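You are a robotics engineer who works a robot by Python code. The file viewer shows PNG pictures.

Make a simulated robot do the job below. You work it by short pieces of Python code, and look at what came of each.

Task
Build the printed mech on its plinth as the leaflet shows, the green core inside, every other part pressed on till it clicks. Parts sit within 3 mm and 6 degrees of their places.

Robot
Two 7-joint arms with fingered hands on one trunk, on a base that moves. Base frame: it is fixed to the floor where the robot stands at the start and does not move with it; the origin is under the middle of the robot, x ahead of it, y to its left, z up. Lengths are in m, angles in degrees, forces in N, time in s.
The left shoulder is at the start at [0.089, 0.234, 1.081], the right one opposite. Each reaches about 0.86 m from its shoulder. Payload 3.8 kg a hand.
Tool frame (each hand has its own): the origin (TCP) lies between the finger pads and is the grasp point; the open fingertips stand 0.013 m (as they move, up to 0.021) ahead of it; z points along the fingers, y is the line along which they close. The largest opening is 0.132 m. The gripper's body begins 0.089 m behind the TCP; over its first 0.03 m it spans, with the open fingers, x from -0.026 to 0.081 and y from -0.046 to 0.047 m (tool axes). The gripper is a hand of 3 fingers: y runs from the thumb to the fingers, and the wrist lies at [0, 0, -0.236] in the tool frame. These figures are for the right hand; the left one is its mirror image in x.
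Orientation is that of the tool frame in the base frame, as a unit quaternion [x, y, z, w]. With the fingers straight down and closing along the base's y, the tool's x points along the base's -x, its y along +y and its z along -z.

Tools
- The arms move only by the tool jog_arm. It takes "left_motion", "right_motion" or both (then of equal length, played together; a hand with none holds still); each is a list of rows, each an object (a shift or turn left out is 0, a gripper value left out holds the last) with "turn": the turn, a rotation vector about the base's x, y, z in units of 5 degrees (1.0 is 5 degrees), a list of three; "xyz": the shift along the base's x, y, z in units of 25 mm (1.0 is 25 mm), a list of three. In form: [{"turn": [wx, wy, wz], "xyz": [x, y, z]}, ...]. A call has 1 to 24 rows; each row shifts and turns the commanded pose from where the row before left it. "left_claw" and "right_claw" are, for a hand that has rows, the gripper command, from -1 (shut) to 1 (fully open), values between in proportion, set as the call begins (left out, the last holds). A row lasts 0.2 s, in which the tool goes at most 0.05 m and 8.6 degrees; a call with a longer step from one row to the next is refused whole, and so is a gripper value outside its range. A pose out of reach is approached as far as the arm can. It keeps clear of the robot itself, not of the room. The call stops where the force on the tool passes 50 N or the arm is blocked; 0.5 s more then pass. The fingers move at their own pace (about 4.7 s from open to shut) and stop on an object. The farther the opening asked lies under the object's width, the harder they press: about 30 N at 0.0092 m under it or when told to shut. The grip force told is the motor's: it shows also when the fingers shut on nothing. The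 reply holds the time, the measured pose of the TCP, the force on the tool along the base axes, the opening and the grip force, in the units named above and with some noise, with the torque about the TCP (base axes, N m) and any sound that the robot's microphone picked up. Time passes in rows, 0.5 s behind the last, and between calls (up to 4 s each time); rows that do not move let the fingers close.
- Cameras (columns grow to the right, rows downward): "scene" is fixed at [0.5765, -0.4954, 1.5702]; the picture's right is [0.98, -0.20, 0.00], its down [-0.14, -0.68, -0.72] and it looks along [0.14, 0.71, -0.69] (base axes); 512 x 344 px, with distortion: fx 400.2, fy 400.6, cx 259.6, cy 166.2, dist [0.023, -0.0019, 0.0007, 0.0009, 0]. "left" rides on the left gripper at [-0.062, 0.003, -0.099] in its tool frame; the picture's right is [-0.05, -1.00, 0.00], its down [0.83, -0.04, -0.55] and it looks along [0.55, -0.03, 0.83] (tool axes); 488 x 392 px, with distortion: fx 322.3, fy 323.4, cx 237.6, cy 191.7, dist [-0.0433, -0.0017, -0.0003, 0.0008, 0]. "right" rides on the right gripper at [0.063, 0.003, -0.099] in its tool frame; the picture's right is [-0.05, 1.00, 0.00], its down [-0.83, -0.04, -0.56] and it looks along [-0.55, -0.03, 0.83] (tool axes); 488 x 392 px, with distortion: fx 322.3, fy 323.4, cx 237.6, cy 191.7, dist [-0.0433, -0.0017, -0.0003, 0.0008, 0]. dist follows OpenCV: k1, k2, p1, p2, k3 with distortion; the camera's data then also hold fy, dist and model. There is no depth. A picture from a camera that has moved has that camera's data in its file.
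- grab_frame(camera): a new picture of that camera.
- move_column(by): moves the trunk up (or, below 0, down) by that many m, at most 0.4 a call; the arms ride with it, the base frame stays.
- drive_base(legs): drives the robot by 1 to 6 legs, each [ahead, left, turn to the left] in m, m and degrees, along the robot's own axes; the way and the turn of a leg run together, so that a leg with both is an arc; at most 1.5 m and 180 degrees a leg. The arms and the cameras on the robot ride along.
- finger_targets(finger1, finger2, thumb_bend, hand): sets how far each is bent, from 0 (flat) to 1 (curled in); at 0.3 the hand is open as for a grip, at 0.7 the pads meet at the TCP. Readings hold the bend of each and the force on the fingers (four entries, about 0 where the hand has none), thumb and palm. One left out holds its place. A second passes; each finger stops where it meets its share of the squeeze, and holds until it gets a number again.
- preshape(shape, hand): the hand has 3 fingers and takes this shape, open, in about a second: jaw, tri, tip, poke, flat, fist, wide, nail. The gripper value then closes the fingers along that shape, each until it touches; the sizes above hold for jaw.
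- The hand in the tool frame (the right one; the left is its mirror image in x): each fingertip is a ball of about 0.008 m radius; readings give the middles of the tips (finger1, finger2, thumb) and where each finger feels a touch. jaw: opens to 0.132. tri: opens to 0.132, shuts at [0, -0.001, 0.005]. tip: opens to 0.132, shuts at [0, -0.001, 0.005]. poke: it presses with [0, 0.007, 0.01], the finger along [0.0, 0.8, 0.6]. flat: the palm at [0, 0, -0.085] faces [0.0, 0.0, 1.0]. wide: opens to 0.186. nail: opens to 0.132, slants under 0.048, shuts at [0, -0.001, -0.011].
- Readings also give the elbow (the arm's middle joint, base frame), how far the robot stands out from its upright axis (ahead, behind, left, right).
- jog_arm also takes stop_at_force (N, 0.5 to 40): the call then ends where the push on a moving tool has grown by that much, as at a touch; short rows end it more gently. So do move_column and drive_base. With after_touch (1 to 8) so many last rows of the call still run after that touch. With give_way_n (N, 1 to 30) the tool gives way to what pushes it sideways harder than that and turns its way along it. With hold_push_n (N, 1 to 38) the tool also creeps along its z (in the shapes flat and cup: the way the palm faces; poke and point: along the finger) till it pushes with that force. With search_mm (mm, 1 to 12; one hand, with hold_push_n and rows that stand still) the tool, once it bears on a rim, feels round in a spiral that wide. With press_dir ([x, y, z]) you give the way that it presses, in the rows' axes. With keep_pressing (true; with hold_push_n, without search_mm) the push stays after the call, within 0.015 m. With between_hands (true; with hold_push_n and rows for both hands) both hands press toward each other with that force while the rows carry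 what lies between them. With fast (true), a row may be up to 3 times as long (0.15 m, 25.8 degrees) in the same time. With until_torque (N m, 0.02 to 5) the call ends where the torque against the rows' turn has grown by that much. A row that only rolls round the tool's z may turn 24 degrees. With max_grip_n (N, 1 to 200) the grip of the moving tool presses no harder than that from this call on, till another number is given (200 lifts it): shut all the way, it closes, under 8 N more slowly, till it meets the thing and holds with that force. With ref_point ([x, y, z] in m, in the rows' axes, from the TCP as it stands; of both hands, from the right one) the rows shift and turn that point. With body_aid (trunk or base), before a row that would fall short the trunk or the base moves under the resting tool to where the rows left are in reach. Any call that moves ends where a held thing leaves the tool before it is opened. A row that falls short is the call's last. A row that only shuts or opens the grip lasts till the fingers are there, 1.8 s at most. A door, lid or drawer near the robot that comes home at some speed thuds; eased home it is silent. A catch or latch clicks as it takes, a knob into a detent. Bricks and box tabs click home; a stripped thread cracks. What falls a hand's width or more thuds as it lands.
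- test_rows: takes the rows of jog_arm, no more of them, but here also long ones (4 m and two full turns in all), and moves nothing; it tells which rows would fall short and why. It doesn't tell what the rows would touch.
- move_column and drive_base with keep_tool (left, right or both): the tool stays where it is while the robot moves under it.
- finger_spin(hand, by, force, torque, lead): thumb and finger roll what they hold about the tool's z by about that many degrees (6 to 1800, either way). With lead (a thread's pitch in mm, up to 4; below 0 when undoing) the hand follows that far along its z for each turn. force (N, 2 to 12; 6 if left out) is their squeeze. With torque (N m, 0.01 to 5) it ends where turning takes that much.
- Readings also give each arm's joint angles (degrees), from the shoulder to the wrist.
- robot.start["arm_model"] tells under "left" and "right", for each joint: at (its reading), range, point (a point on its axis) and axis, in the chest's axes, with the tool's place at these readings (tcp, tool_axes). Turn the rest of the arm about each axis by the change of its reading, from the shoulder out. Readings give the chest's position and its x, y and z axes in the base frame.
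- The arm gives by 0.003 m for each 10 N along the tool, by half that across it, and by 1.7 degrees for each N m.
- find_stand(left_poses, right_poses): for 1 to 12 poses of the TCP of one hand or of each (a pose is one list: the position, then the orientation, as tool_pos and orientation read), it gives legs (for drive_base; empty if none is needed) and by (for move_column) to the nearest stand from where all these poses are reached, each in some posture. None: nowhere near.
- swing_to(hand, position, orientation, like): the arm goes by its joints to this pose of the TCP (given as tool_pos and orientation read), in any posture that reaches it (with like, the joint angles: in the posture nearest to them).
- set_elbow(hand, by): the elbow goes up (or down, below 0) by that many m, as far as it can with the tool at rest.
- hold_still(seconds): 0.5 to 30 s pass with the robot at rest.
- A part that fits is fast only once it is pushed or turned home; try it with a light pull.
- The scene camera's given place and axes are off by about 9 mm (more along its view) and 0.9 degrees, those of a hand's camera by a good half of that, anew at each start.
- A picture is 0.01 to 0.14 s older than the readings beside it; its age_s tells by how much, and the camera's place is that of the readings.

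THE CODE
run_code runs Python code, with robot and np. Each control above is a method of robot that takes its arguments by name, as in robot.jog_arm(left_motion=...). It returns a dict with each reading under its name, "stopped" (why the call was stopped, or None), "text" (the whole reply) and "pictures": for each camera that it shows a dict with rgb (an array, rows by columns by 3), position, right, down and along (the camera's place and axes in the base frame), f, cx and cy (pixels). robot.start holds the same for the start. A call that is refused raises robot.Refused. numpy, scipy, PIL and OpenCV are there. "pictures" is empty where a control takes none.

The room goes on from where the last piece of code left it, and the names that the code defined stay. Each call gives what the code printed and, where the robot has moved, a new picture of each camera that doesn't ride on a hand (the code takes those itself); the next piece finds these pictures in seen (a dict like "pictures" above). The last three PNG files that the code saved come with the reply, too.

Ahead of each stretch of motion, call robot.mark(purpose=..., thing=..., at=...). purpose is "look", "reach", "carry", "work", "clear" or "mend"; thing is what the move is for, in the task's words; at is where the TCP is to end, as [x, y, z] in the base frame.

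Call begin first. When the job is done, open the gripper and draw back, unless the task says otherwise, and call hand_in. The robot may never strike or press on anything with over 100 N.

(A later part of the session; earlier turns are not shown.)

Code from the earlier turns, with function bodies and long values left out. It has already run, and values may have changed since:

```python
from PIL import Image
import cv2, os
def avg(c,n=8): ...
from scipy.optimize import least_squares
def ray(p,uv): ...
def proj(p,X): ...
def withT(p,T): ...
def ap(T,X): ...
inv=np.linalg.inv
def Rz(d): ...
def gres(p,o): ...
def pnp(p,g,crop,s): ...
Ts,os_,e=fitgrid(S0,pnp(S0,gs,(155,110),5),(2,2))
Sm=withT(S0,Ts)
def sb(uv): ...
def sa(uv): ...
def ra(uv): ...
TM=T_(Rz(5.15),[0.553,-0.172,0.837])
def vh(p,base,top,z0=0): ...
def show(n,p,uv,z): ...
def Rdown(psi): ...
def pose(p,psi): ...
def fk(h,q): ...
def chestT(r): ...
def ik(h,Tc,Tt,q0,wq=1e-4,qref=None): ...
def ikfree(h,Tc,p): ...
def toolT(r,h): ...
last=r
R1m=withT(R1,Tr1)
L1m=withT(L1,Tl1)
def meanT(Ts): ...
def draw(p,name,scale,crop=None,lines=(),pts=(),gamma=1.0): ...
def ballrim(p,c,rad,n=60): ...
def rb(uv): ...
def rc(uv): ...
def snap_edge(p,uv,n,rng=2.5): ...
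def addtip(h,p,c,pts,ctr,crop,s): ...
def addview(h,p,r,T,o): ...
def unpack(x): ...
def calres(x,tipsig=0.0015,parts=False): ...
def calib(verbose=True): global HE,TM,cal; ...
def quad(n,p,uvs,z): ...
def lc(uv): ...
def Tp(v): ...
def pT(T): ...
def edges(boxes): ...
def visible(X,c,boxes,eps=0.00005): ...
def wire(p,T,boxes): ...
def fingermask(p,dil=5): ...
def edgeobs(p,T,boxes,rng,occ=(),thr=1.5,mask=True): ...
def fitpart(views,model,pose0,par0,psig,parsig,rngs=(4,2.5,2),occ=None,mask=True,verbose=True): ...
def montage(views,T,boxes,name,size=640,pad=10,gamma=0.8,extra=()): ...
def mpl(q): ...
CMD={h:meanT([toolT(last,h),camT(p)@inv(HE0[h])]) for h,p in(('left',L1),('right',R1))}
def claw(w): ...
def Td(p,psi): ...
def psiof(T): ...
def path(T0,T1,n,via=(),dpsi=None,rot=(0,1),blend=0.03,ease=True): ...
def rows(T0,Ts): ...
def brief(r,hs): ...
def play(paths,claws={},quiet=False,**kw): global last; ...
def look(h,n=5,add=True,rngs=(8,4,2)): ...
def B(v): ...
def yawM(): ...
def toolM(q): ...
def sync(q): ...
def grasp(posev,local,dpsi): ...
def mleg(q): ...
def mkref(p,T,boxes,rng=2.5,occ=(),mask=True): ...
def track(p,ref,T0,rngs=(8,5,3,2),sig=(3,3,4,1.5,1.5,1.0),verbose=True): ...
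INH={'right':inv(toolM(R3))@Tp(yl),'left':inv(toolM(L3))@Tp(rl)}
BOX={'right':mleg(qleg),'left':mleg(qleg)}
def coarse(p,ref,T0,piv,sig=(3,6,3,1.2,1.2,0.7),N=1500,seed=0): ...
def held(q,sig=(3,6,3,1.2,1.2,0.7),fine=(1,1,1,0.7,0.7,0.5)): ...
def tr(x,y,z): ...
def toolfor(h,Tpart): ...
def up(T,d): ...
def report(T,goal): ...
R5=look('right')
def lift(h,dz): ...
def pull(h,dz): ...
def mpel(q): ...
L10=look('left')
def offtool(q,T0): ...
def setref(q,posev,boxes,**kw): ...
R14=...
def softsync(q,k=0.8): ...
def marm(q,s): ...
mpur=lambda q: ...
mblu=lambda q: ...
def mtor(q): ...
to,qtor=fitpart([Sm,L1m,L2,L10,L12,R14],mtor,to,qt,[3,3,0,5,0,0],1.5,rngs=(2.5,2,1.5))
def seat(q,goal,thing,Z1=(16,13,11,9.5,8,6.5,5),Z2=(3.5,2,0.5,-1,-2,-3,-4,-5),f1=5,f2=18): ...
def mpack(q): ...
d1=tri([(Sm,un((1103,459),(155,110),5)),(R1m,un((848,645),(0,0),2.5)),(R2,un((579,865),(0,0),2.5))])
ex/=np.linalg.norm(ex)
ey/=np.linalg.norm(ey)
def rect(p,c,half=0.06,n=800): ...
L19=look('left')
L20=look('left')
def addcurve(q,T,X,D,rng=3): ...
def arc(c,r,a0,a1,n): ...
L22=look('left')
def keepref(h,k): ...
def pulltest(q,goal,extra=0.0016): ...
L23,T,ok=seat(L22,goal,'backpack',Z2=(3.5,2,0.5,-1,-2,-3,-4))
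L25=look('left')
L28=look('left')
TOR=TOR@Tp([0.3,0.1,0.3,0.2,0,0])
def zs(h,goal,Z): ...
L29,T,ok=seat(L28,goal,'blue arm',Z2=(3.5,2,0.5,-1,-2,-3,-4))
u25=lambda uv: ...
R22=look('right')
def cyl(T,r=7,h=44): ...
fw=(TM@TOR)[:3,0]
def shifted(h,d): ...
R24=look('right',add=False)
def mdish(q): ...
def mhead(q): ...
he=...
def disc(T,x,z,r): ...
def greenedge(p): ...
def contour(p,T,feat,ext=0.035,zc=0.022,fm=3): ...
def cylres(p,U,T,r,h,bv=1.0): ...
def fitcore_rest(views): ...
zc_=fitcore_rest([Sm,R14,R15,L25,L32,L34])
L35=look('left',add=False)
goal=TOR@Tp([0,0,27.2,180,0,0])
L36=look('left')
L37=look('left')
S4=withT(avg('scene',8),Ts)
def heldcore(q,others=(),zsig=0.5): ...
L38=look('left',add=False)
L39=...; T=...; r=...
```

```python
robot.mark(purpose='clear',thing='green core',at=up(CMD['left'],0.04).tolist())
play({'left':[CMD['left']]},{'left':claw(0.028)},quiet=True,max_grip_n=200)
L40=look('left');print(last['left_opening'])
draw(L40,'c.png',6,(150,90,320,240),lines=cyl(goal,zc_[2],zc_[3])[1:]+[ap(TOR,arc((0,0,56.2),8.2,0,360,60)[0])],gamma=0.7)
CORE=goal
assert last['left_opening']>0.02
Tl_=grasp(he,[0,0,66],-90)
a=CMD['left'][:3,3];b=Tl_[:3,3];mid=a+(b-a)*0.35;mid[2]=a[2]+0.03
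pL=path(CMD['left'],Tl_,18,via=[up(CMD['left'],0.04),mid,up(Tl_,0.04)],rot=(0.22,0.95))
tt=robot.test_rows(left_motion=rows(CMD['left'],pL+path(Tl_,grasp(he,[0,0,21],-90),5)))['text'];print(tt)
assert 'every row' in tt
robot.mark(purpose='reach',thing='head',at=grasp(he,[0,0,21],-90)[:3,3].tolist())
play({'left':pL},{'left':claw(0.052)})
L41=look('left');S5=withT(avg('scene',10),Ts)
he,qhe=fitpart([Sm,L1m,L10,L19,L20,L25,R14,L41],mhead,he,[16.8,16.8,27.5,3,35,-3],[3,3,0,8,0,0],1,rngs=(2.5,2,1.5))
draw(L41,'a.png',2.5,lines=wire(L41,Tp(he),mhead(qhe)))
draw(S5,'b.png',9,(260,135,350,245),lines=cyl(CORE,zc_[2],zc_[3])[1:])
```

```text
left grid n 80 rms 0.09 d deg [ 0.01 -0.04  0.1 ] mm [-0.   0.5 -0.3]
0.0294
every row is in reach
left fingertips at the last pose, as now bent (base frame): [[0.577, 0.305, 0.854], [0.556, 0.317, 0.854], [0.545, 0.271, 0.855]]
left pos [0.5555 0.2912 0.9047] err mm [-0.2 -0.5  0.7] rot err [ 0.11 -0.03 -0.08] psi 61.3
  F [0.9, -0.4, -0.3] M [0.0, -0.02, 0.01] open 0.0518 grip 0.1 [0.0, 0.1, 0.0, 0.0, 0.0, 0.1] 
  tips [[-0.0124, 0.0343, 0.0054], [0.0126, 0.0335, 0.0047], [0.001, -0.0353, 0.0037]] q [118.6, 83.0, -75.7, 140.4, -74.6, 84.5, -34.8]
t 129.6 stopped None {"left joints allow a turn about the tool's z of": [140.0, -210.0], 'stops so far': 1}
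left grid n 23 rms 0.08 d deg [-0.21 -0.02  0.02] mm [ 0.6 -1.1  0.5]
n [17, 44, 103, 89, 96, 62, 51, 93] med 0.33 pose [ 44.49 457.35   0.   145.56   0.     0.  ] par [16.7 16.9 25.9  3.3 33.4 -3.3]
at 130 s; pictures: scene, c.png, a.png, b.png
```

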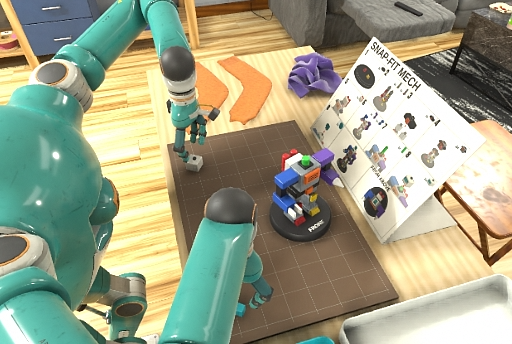

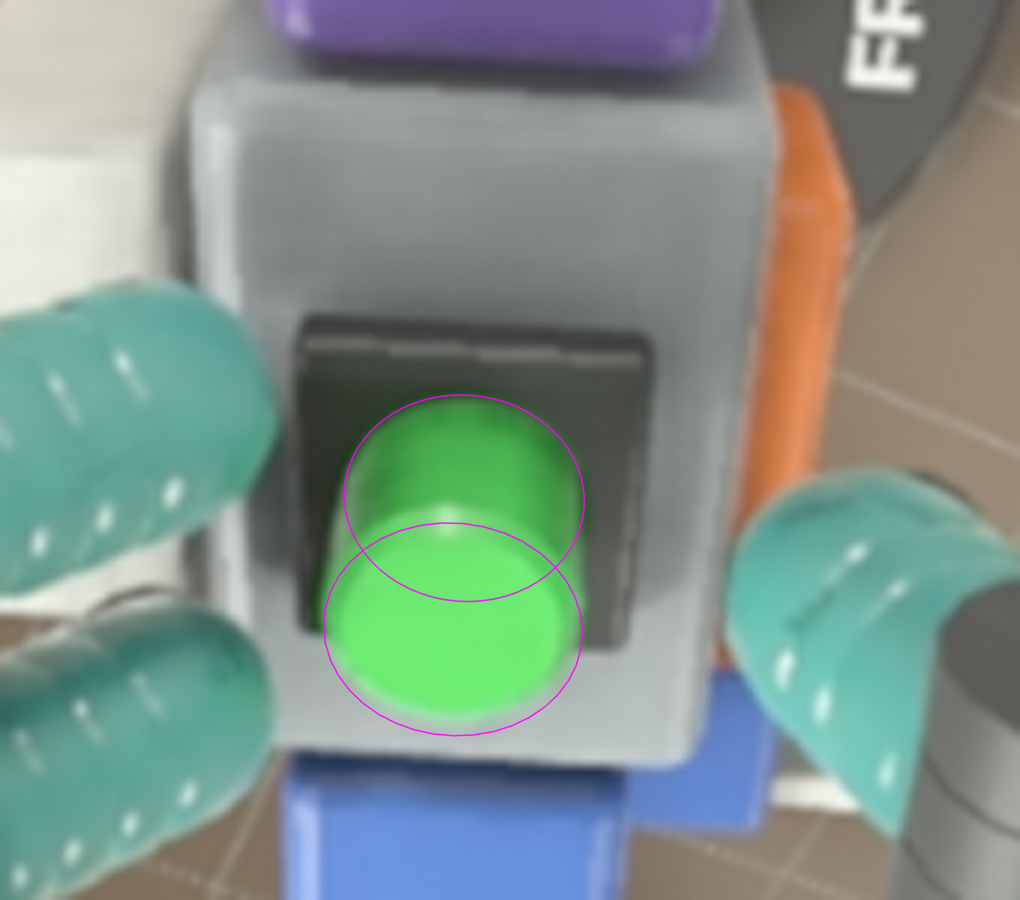

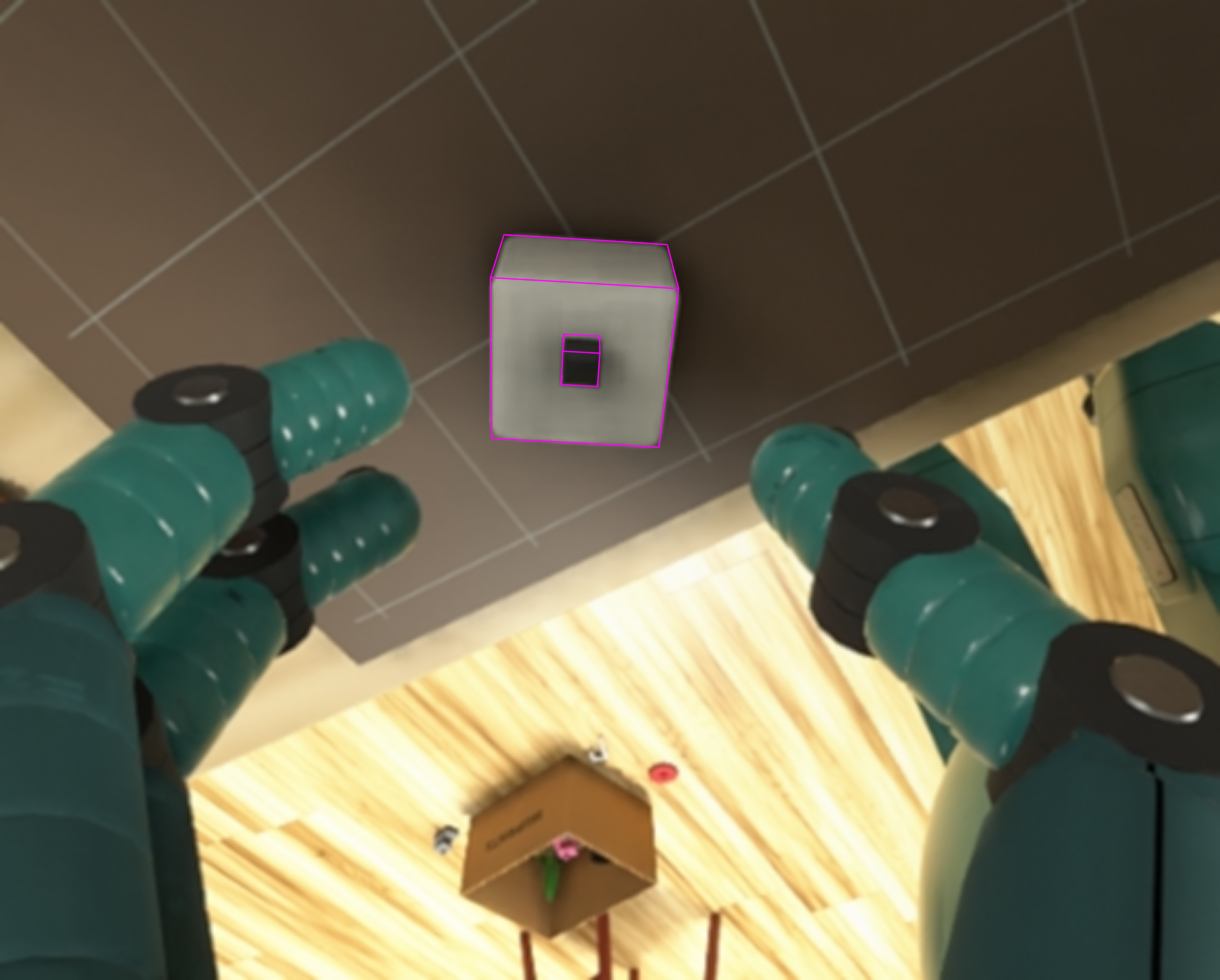

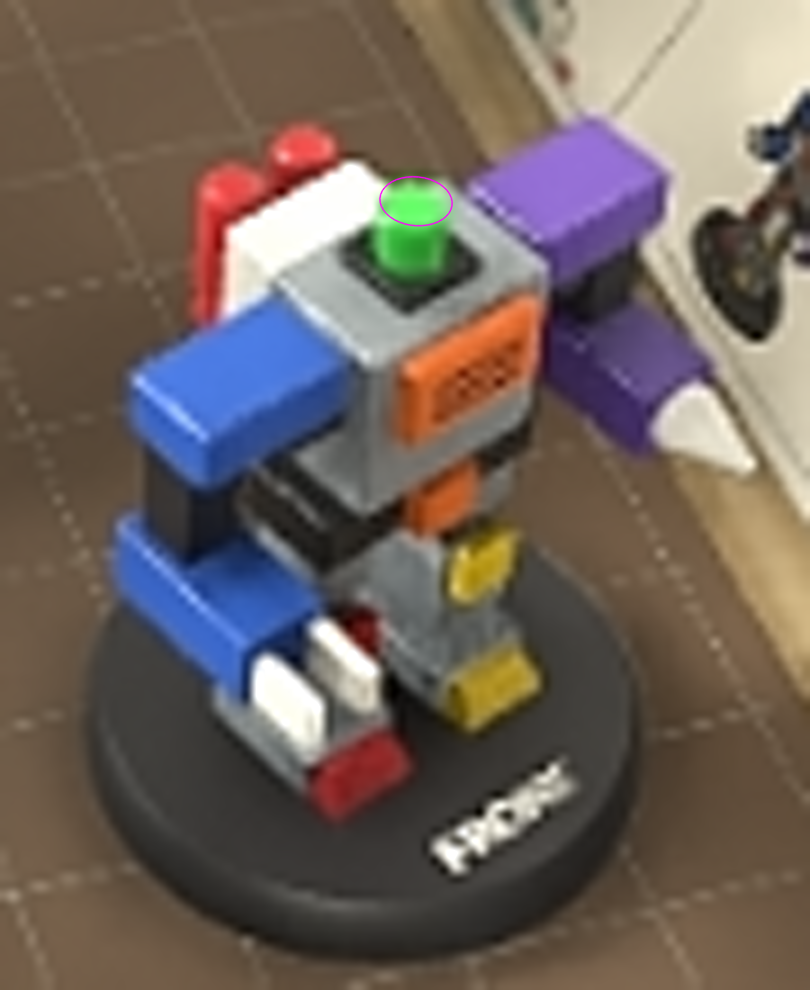

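```python
softsync(L41);Tl_=grasp(he,[0,0,20],-90)
play({'left':path(CMD['left'],Tl_,6)},{'left':claw(0.047)})
L42=look('left');calib(False);offtool(L42,Tl_)
he,qhe=fitpart([Sm,L1m,L10,L19,L20,L25,R14,L41,L42],mhead,he,qhe,[3,3,0,8,0,0],1,rngs=(2,1.5))
draw(L42,'b.png',4,(110,90,370,260),lines=wire(L42,Tp(he),mhead(qhe)))
setref(L42,he,mhead(qhe))
play({'left':[CMD['left']]},{'left':-1})
L43=look('left',add=False);T=held(L43,sig=(3,3,2,1,1.2,0.5))
goal=TOR@tr(0,0,50.8)
if 0.025<last['left_opening']<0.035 and last['left_finger_force']>20 and abs(pT(T)[4:]).max()<8:
    T1=toolfor('left',goal@tr(0,0,29))
    a=CMD['left'][:3,3];b=T1[:3,3];mid=a+(b-a)*0.55;mid[2]=b[2]+0.008
    pL=path(CMD['left'],T1,23,via=[up(CMD['left'],0.05),mid,up(T1,0.014)],rot=(0.06,0.95),dpsi=144)
    assert 'every row' in robot.test_rows(left_motion=rows(CMD['left'],pL))['text']
    robot.mark(purpose='carry',thing='head',at=toolfor('left',goal)[:3,3].tolist())
    play({'left':pL})
    L44=look('left');T=held(L44,sig=(1.5,1.5,1.5,.5,.5,.4));report(T,goal)
    draw(L44,'a.png',4,(90,40,390,280),lines=wire(L44,T,BOX['left'])+wire(L44,TOR,[mtor(qtor)[i] for i in(0,8)]),gamma=0.8)
    S6=withT(avg('scene',10),Ts)
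    draw(S6,'c.png',12,(272,115,342,190),lines=wire(S6,T,BOX['left']))
```

```text
left pos [0.5574 0.2933 0.858 ] err mm [ 1.5  1.7 -0. ] rot err [ 0.05 -0.25  0.07] psi 60.8
  F [1.1, 0.1, -0.9] M [0.0, 0.01, 0.0] open 0.0455 grip 0.1 [0.0, 0.0, 0.0, 0.1, 0.0, 0.0] 
  tips [[-0.012, 0.0309, 0.0054], [0.0117, 0.032, 0.0044], [-0.0002, -0.032, 0.0043]] q [112.0, 81.6, -78.6, 141.9, -84.2, 80.8, -33.5]
t 131.3 stopped None {"left joints allow a turn about the tool's z of": [130.0, -200.0], 'stops so far': 1}
left grid n 14 rms 0.05 d deg [-0.01 -0.04 -0.01] mm [ 0.9 -0.2  0.4]
left off in tool (deg, mm) [-0.23 -0.22 -0.07 -0.07  1.44  0.27]
n [17, 46, 107, 96, 102, 64, 52, 94, 113] med 0.32 pose [ 44.38 457.4    0.   145.43   0.     0.  ] par [16.7 16.9 25.7  3.4 34.  -3.9]
ref pts 115
left pos [0.5574 0.2933 0.858 ] err mm [ 1.5  1.7 -0. ] rot err [ 0.05 -0.25  0.18] psi 60.9
  F [0.4, 0.3, -0.1] M [0.01, 0.01, 0.0] open 0.0289 grip 30.0 [13.6, 14.4, 0.0, 0.1, 27.8, 0.0] 
  tips [[-0.0117, 0.0221, 0.0048], [0.0118, 0.0219, 0.0044], [0.0, -0.0226, 0.0042]] q [112.0, 81.6, -78.6, 141.9, -84.2, 80.8, -33.5]
t 132.6 stopped None {'left_mean force': [0.23, 0.17, 0.21], 'left_touch': [[-0.0114, 0.0167, 0.005], [0.0119, 0.0168, 0.0048], [-0.0001, -0.017, 0.0042]], 'right_mean force': [0.16, -0.23, 0.02], "left joints allow a turn about the tool's z of": [130.0, -200.0], 'stops so far': 1}
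left grid n 14 rms 0.04 d deg [-0.04 -0.1   0.03] mm [ 0.8 -0.4  0.6]
track n 90 med 0.19 d deg [-0.23 -0.03  0.17] mm [-0.61 -0.08  1.04]
  part in mat [ 45.08 458.33   0.62 145.62   1.26   0.36] grip point [-0.2 -0.3 13.8] up in tool [0.2 1.5]
left pos [0.7827 0.0772 1.0502] err mm [ 0.9  0.3 -1. ] rot err [0.16 0.07 0.19] psi -153.9
  F [-0.1, -0.5, 0.6] M [0.02, 0.02, 0.01] open 0.0288 grip 29.8 [13.8, 14.3, 0.1, 0.0, 28.2, 0.0] 
  tips [[-0.0117, 0.0221, 0.0048], [0.0118, 0.0219, 0.0044], [0.0008, -0.0227, 0.002]] q [142.5, 28.8, -89.4, 49.7, -61.5, 99.6, 78.4]
t 137.5 stopped None {'left_touch': [[-0.0111, 0.0171, 0.005], [0.0122, 0.0167, 0.0057], [0.0006, -0.0166, 0.0039]], "left joints allow a turn about the tool's z of": [250.0, -100.0], 'stops so far': 1}
left grid n 38 rms 0.12 d deg [ 0.   -0.03 -0.07] mm [ 0.5  0.9 -0.4]
track n 90 med 0.18 d deg [-0.22  0.04 -0.27] mm [-0.21 -0.06  0.25]
  part in mat [250.7  224.53 194.19 -69.38  -0.5    0.37] grip point [-0.2 -0.2 13.8] up in tool [0.3 1.1]
  part vs goal [-1.03  0.55 28.89 -0.13 -0.5   0.37]
at 138 s; pictures: scene, b.png, a.png, c.png
```

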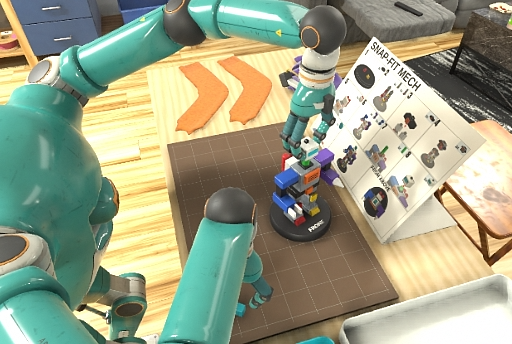

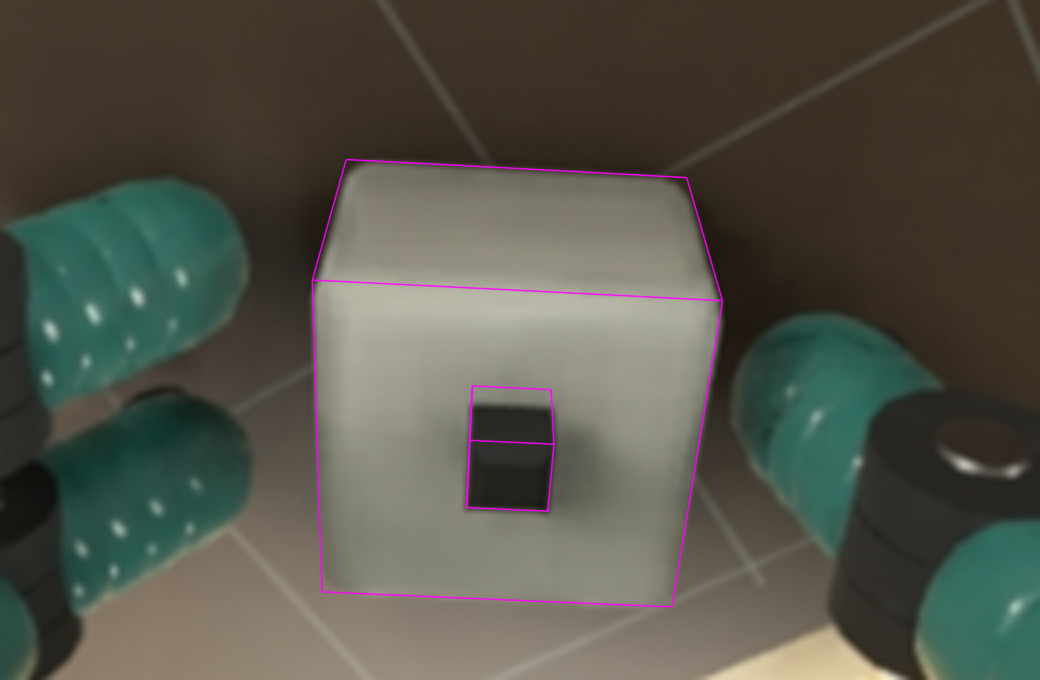

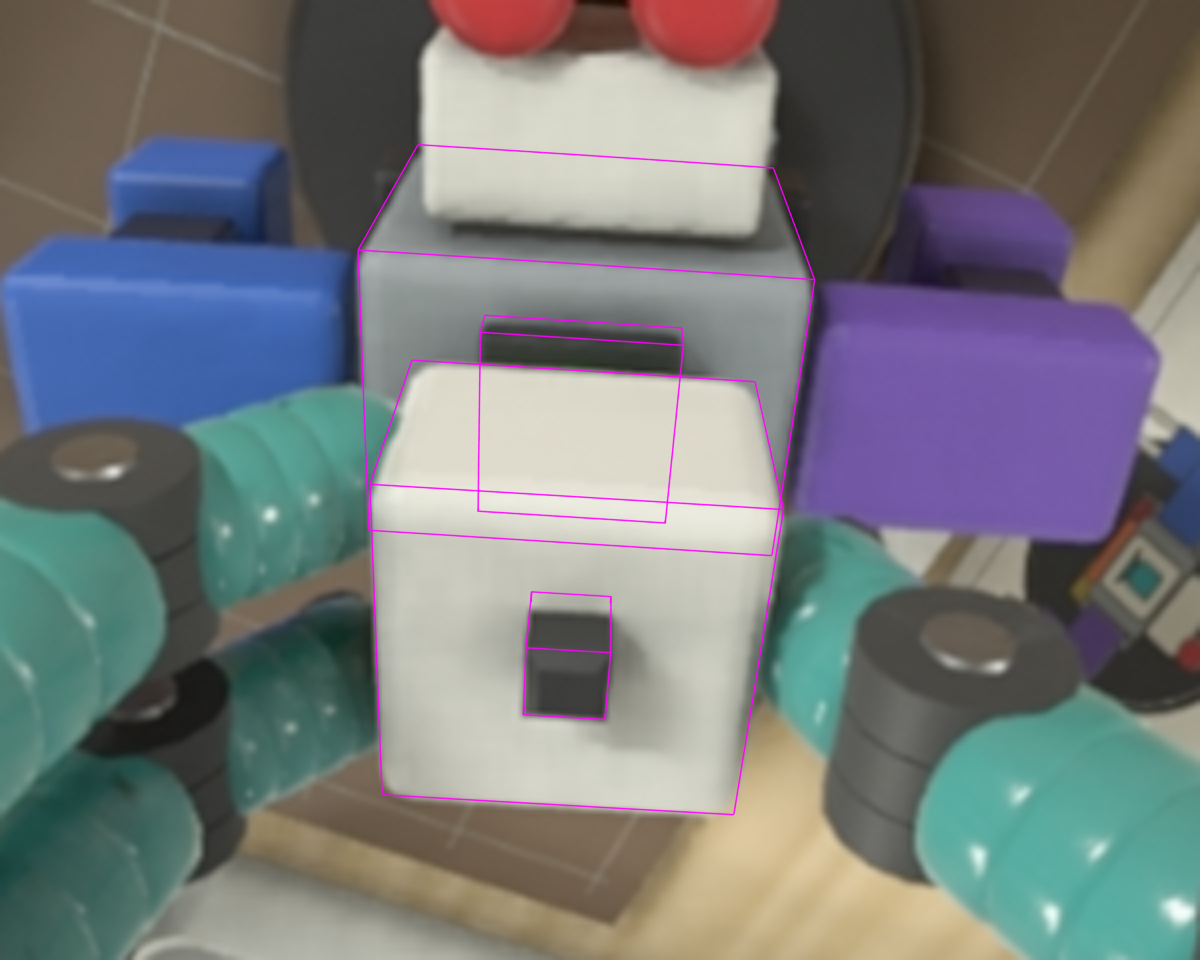

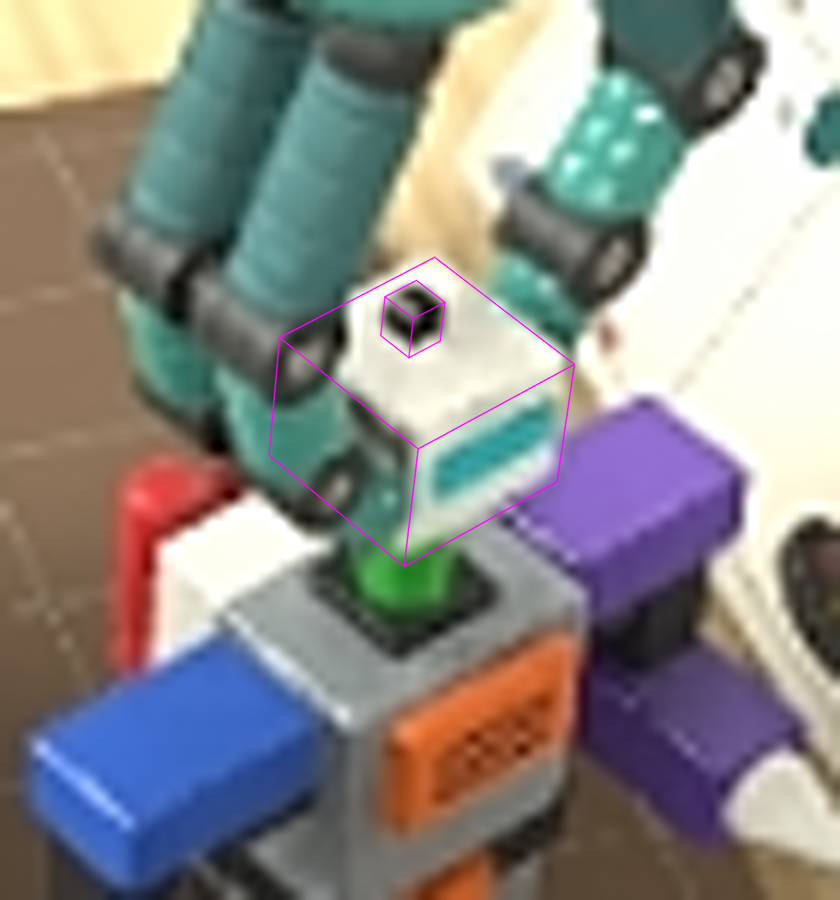

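```python
goal=TOR@tr(-0.3,0,51.5)
L45,T,ok=seat(L44,goal,'head',Z1=(26,23,20.5,18,15,12,9.5,7.5,6,4.5,3),Z2=(1.5,0,-1,-2,-3,-4));print(ok)
if ok: L46,T,f=pulltest(L45,goal,0.0022);print(f)
draw(L45,'a.png',4,(90,40,390,280),lines=wire(L45,T,BOX['left'])+wire(L45,TOR,[mtor(qtor)[0]]),gamma=0.8)
```

```text
left pos [0.7815 0.0784 1.0278] err mm [-0.3  1.1  1.9] rot err [ 0.02  0.04 -0.11] psi -153.8
  F [0.2, 0.3, 2.3] M [-0.06, 0.03, 0.01] open 0.0289 grip 29.8 [13.5, 15.6, 0.0, 0.0, 29.0, 0.0] 
  tips [[-0.0117, 0.0221, 0.0048], [0.0118, 0.0219, 0.0044], [-0.0002, -0.0233, 0.0035]] q [140.7, 30.4, -89.7, 55.0, -62.4, 96.0, 80.8]
t 140.0 stopped None {'left_touch': [[-0.0106, 0.0173, 0.005], [0.0122, 0.0163, 0.0045], [-0.0002, -0.0164, 0.0036]], "left joints allow a turn about the tool's z of": [250.0, -110.0], 'stops so far': 1}
left grid n 30 rms 0.08 d deg [-0.08  0.06 -0.01] mm [-0.2  1.3  0.4]
track n 89 med 0.13 d deg [ 0.11 -0.41  0.33] mm [-0.    0.2   0.31]
  part in mat [250.01 223.79 170.97 -69.04  -0.11  -1.17] grip point [-0.2 -0.4 13.6] up in tool [-0.8  1. ]
  part vs goal [-0.28 -0.36  4.97  0.21 -0.11 -1.17]
False
at 140 s; pictures: scene, a.png
```

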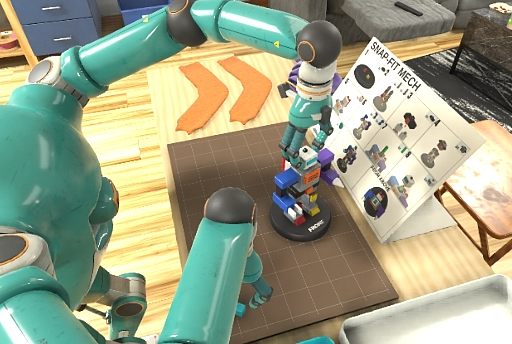

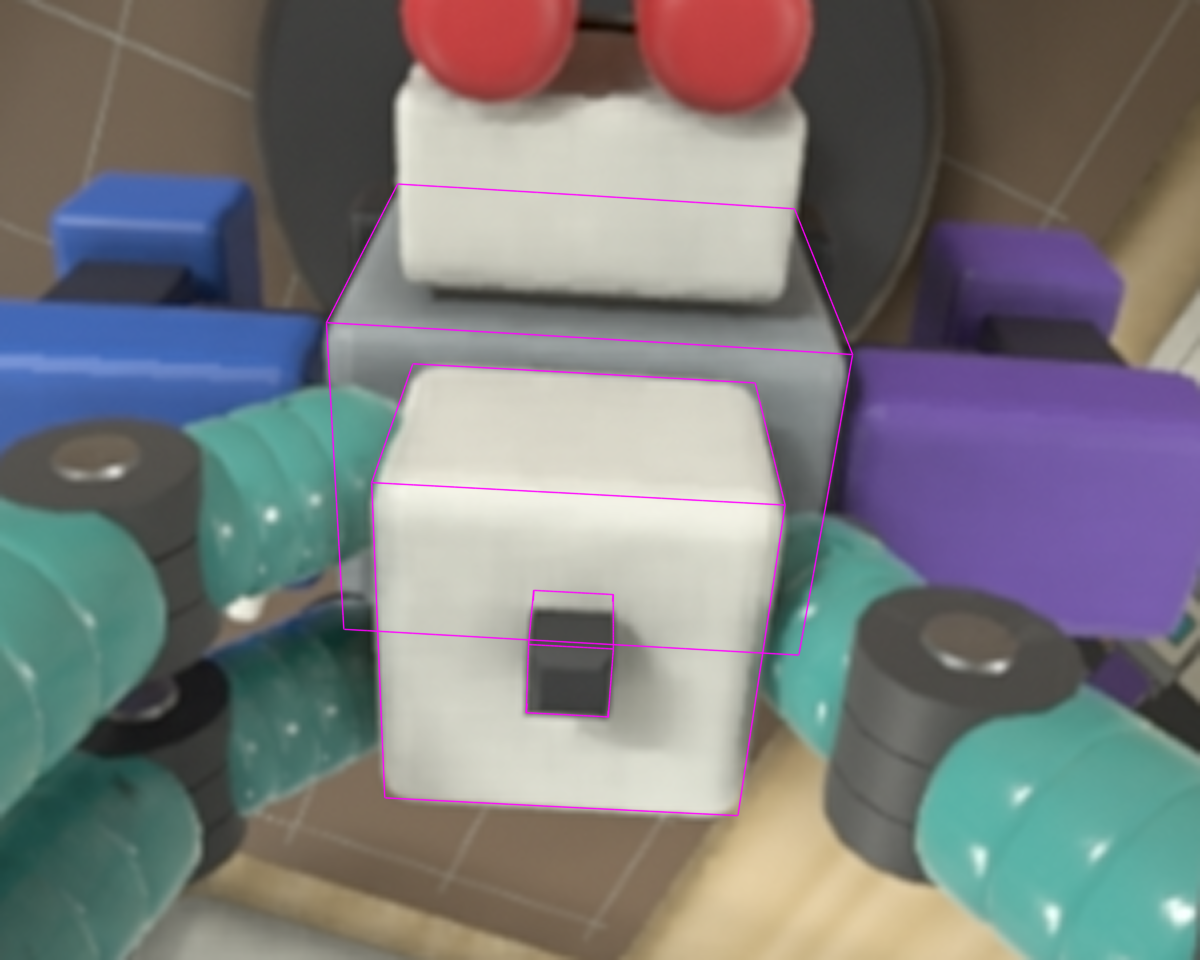

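```python
lf=(TM@TOR)[:3,1]
T1=shifted('left',fw*0.0012+lf*0.0002)
r=play({'left':[shifted('left',fw*0.0006+lf*0.0001+[0,0,0.0005]),T1,T1,T1,T1]})
L46=look('left',add=False);T=held(L46,sig=(1,1,1,.5,.5,.5));report(T,goal)
```

```text
left pos [0.7821 0.0769 1.0265] err mm [-0.4  0.6  0.6] rot err [ 0.04  0.29 -0.11] psi -153.8
  F [-0.4, 0.5, 1.3] M [-0.02, 0.03, 0.02] open 0.0289 grip 30.2 [13.9, 16.0, 0.1, 0.0, 28.6, 0.0] 
  tips [[-0.0117, 0.0221, 0.0048], [0.0118, 0.0219, 0.0044], [-0.0002, -0.0233, 0.0035]] q [140.7, 30.2, -89.7, 54.3, -62.4, 96.2, 80.4]
t 141.1 stopped None {'left_mean force': [-1.76, 0.64, 2.92], 'left_touch': [[-0.0113, 0.0177, 0.0048], [0.0116, 0.0174, 0.0052], [0.0003, -0.0171, 0.0041]], 'right_mean force': [-0.14, -0.24, 0.06], "left joints allow a turn about the tool's z of": [250.0, -110.0], 'stops so far': 1}
left grid n 29 rms 0.07 d deg [-0.12  0.08  0.15] mm [ 0.2  0.8 -0.4]
track n 89 med 0.12 d deg [ 0.04 -0.01  0.29] mm [-0.2   0.06  0.34]
  part in mat [250.85 223.53 170.94 -68.82  -0.16  -1.12] grip point [-0.2 -0.4 13.5] up in tool [-0.8  1.1]
  part vs goal [ 0.26  0.34  4.94  0.43 -0.16 -1.12]
at 141 s; pictures: scene
```

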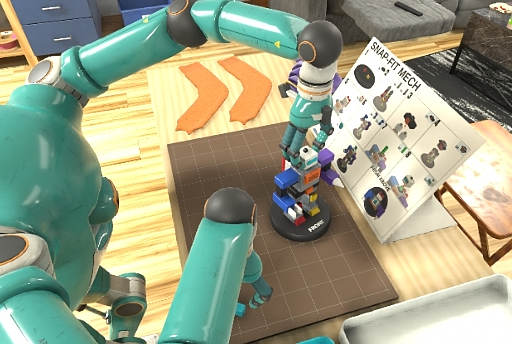

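```python
cc=d1[0]-ex*0.148+ey*0.003
Image.fromarray(np.concatenate([rect(R5,cc,0.045,700),rect(R24,cc,0.045,700)],1)).save('a.png')
S7=withT(avg('scene',12),Ts)
Image.fromarray(np.concatenate([draw(S7,None,14,(282,135,332,185)),draw(S7,None,14,(282,135,332,185),lines=wire(S7,T,BOX['left'])+wire(S7,TOR,mtor(qtor)[:1]))],1)).save('b.png')
Image.fromarray(np.concatenate([rect(R1m,d1[0]+ey*0.085+ex*0.026,0.052,700),rect(R24,d1[0]+ey*0.085-ex*0.075,0.052,700)],1)).save('c.png')
for q in(L44,L45,L46):
    t_,_=fitpart([q],lambda z:[mtor(z)[0]],pT(TOR),qtor,[1,1,0,2,0,0],0,rngs=(2,1.5),occ=[[(toolM(q)@INH['left'],BOX['left']),(TOR,[(-56,-21,-20,20,6,45)])]],verbose=False);report(Tp(t_),TOR)
```

```text
part vs goal [-0.25  0.01  0.    0.45  0.    0.  ]
  part vs goal [-0.02  0.04  0.    0.17  0.    0.  ]
  part vs goal [ 1.09 -0.36  0.   -3.67  0.    0.  ]
at 141 s; pictures: a.png, b.png, c.png
```

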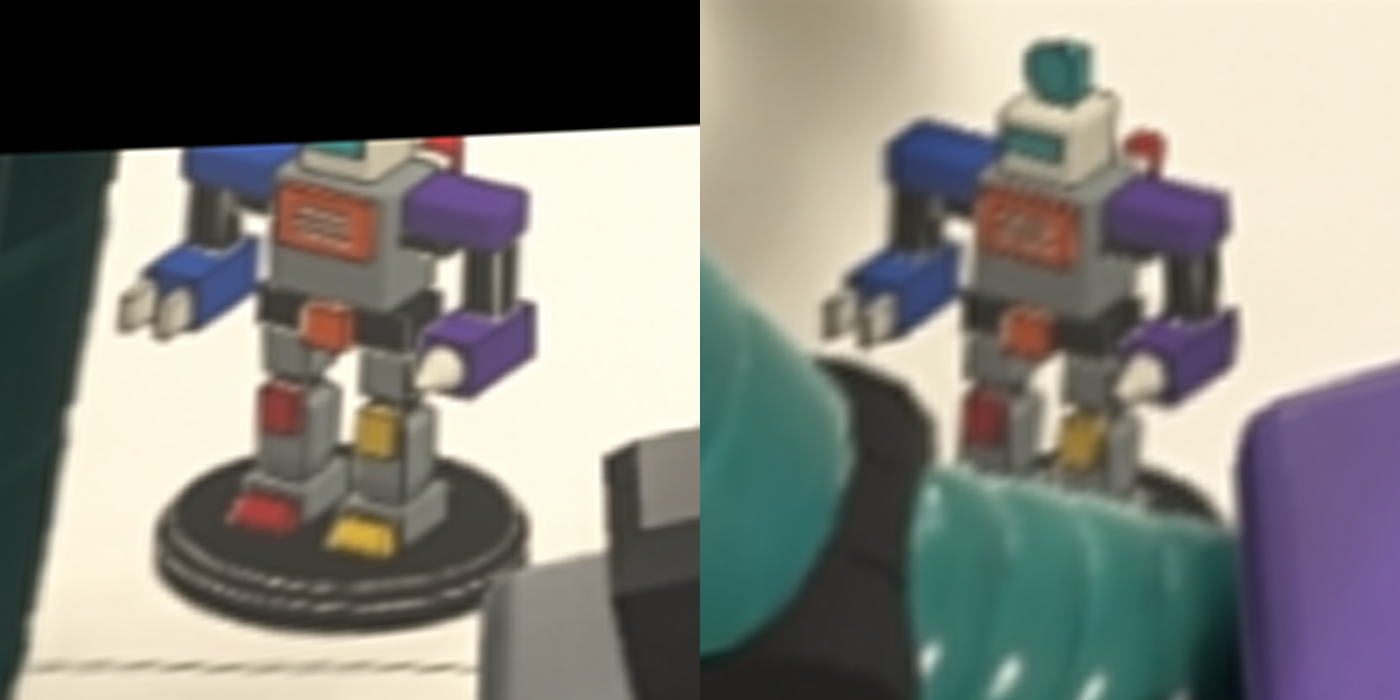

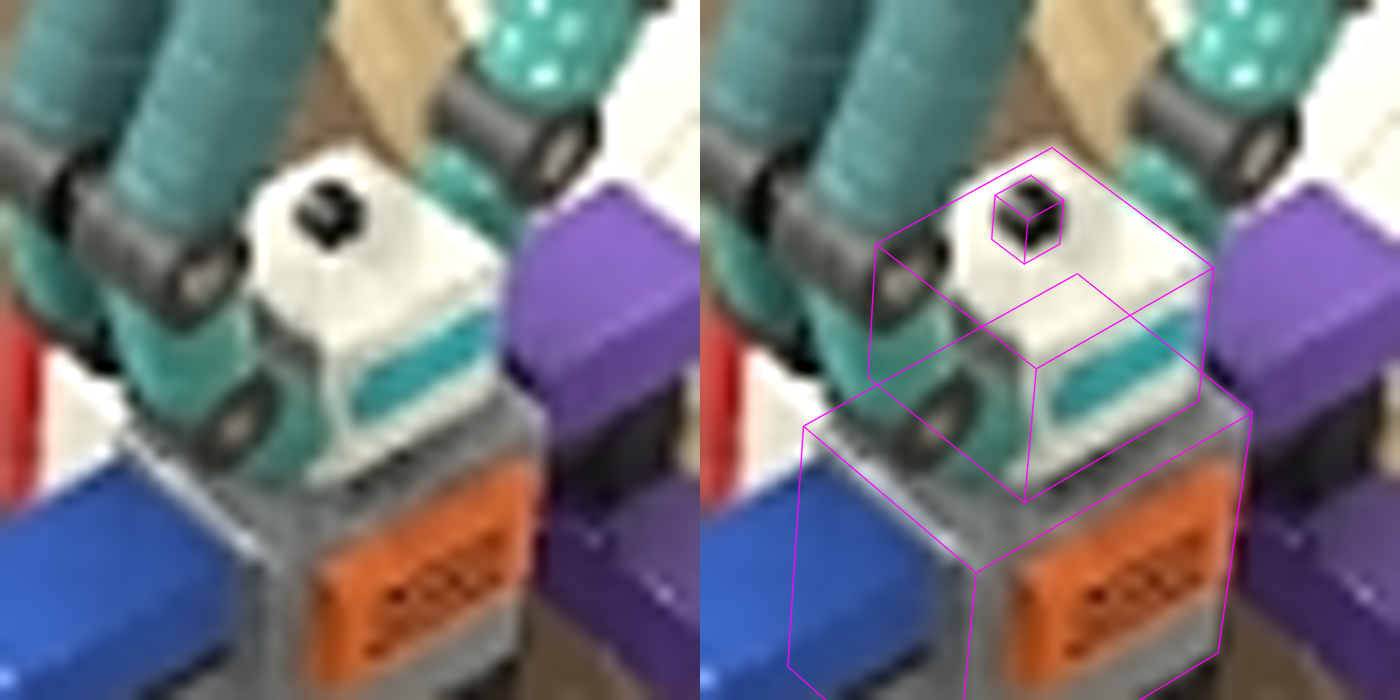

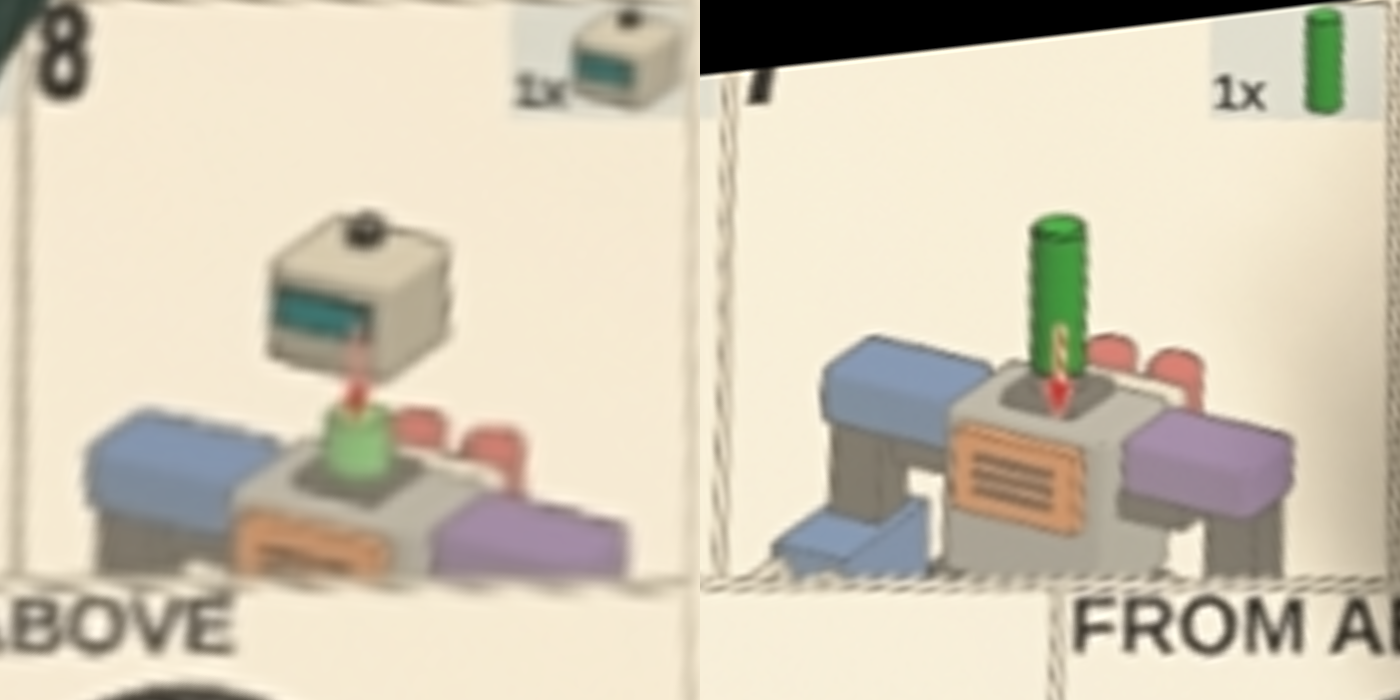

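```python
r=play({'left':[shifted('left',-fw*0.0003+[0,0,-z/1000]) for z in (1,2,3,4,4.5)]},stop_at_force=14)
L47=look('left',add=False);T=held(L47,sig=(1,1,1,.5,.5,.5));report(T,goal)
if 'snap' in str(r.get('heard')) and not r['stopped']:
    L48,T,f=pulltest(L47,goal,0.0022);print(f)
```

```text
left pos [0.7816 0.0784 1.0259] err mm [-0.8  1.9  4.5] rot err [-0.05 -0.06 -0.1 ] psi -153.8
  F [-1.3, 2.1, 9.2] M [-0.08, -0.04, 0.0] open 0.0291 grip 29.9 [13.7, 17.3, 0.0, 0.0, 30.6, 0.1] 
  tips [[-0.0117, 0.0221, 0.0048], [0.0118, 0.0219, 0.0044], [-0.0002, -0.0233, 0.0035]] q [140.5, 30.5, -89.7, 55.0, -62.6, 95.7, 80.7]
t 142.3 stopped None {'left_touch': [[-0.0108, 0.0167, 0.005], [0.0121, 0.0166, 0.0047], [0.0, -0.0165, 0.004]], "left joints allow a turn about the tool's z of": [250.0, -110.0], 'stops so far': 1}
left grid n 29 rms 0.05 d deg [-0.1   0.04 -0.02] mm [0.2 0.9 0.7]
track n 90 med 0.15 d deg [-0.09 -1.33 -0.01] mm [0.13 0.01 0.64]
  part in mat [250.75 223.34 170.26 -69.02  -0.27  -3.56] grip point [-0.1 -0.4 13.2] up in tool [-2.9  0.8]
  part vs goal [ 0.39  0.17  4.26  0.23 -0.27 -3.56]
at 142 s; pictures: scene
```

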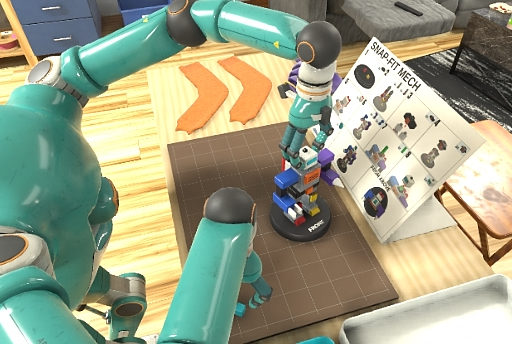

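```python
S8=withT(avg('scene',12),Ts)
Image.fromarray(np.concatenate([draw(S7,None,14,(282,135,332,185)),draw(S8,None,14,(282,135,332,185))],1)).save('b.png')
Image.fromarray(np.concatenate([draw(L45,None,5,(165,100,315,260)),draw(L47,None,5,(165,100,315,260),lines=wire(L47,T,BOX['left']))],1)).save('a.png')
# rounded-box silhouette fit of the head at rest, for an unbiased centre
def boxres(p,U,T,a,b,h,bv,z0=0):
    o=ap(inv(T),p['position'])*1000;d=ray(p,U)@T[:3,:3];c=np.array([0,0,z0+h/2]);D=np.linalg.norm(o-c);t=D+np.linspace(-35,35,281)
    X=np.abs(o+d[:,None,:]*t[None,:,None]-c)-(np.array([a,b,h/2])-bv)
    sd=np.minimum(X.max(-1),0)+np.linalg.norm(np.maximum(X,0),axis=-1)-bv
    return sd.min(1)*p['f']/D
def silpts(p,T,box,rng=2.5):
    u=proj(p,ap(T,edges([box]).reshape(-1,3)));H_=cv2.convexHull(u.astype(np.float32))[:,0].astype(float);U=[];M=fingermask(p,4)
    for a,b in zip(H_,np.roll(H_,-1,0)):
        L=np.linalg.norm(b-a)
        if L<3: continue
        t=(b-a)/L
        for f in np.linspace(0.05,0.95,int(np.clip(L/2.5,3,14))):
            x=a+f*(b-a)
            if 4<x[0]<p['rgb'].shape[1]-5 and 4<x[1]<p['rgb'].shape[0]-5 and not M[int(x[1]),int(x[0])]: U.append(snap_edge(p,x,np.array([-t[1],t[0]]),rng))
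    return np.array(U)
vs=[Sm,L1m,L10,L19,L20,L25,R14,L41,L42];Us=[silpts(p,Tp(he),mhead(qhe)[0]) for p in vs]
rr=least_squares(lambda z:np.concatenate([boxres(p,U,Tp([z[0],z[1],0,z[2],0,0]),*z[3:7]) for p,U in zip(vs,Us)]),[he[0],he[1],he[3],17,17,28,2.5],loss='cauchy',f_scale=0.4,diff_step=1e-3)
print(rr.x,np.median(np.abs(rr.fun)));he2=np.array([rr.x[0],rr.x[1],0,rr.x[2],0,0]);print('true centre in my head frame',pT(inv(Tp(he))@Tp(he2)))
pg,qpg=fitpart([Sm,L1m,L10,L19,L20,L41,L42],lambda q:[(q[0]-q[2],q[0]+q[2],q[1]-q[2],q[1]+q[2],q[3],q[4])],he2,[-3,0,3.2,28,34],[0]*6,1,rngs=(2,1.5))
# the neck alone, from all sides
nk,qnk=fitpart([L22,L23,L28,L29,R22,R24,L38,L40],lambda q:[(-q[0],q[0],-q[1],q[1],q[2],q[3])],pT(TOR),[11.8,11.8,52.5,56.2],[1,1,0,2,0,0],1,rngs=(2.5,2));report(Tp(nk),TOR)
```

```text
[ 44.7531 457.094  145.1729  17.1946  17.0652  27.9803   3.3022] 0.1624496634205721
true centre in my head frame [-0.4813  0.042   0.     -0.2615  0.      0.    ]
n [0, 6, 23, 12, 18, 19, 33] med 0.15 pose [ 44.75 457.09   0.   145.17   0.     0.  ] par [-3.3 -0.   3.4 28.4 33.8]
n [70, 58, 42, 53, 37, 41, 40, 44] med 0.47 pose [250.61 223.26 114.5  -69.18   0.     0.  ] par [11.8 11.8 53.  56.8]
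  part vs goal [0.13 0.02 0.   0.07 0.   0.  ]
at 142 s; pictures: b.png, a.png
```

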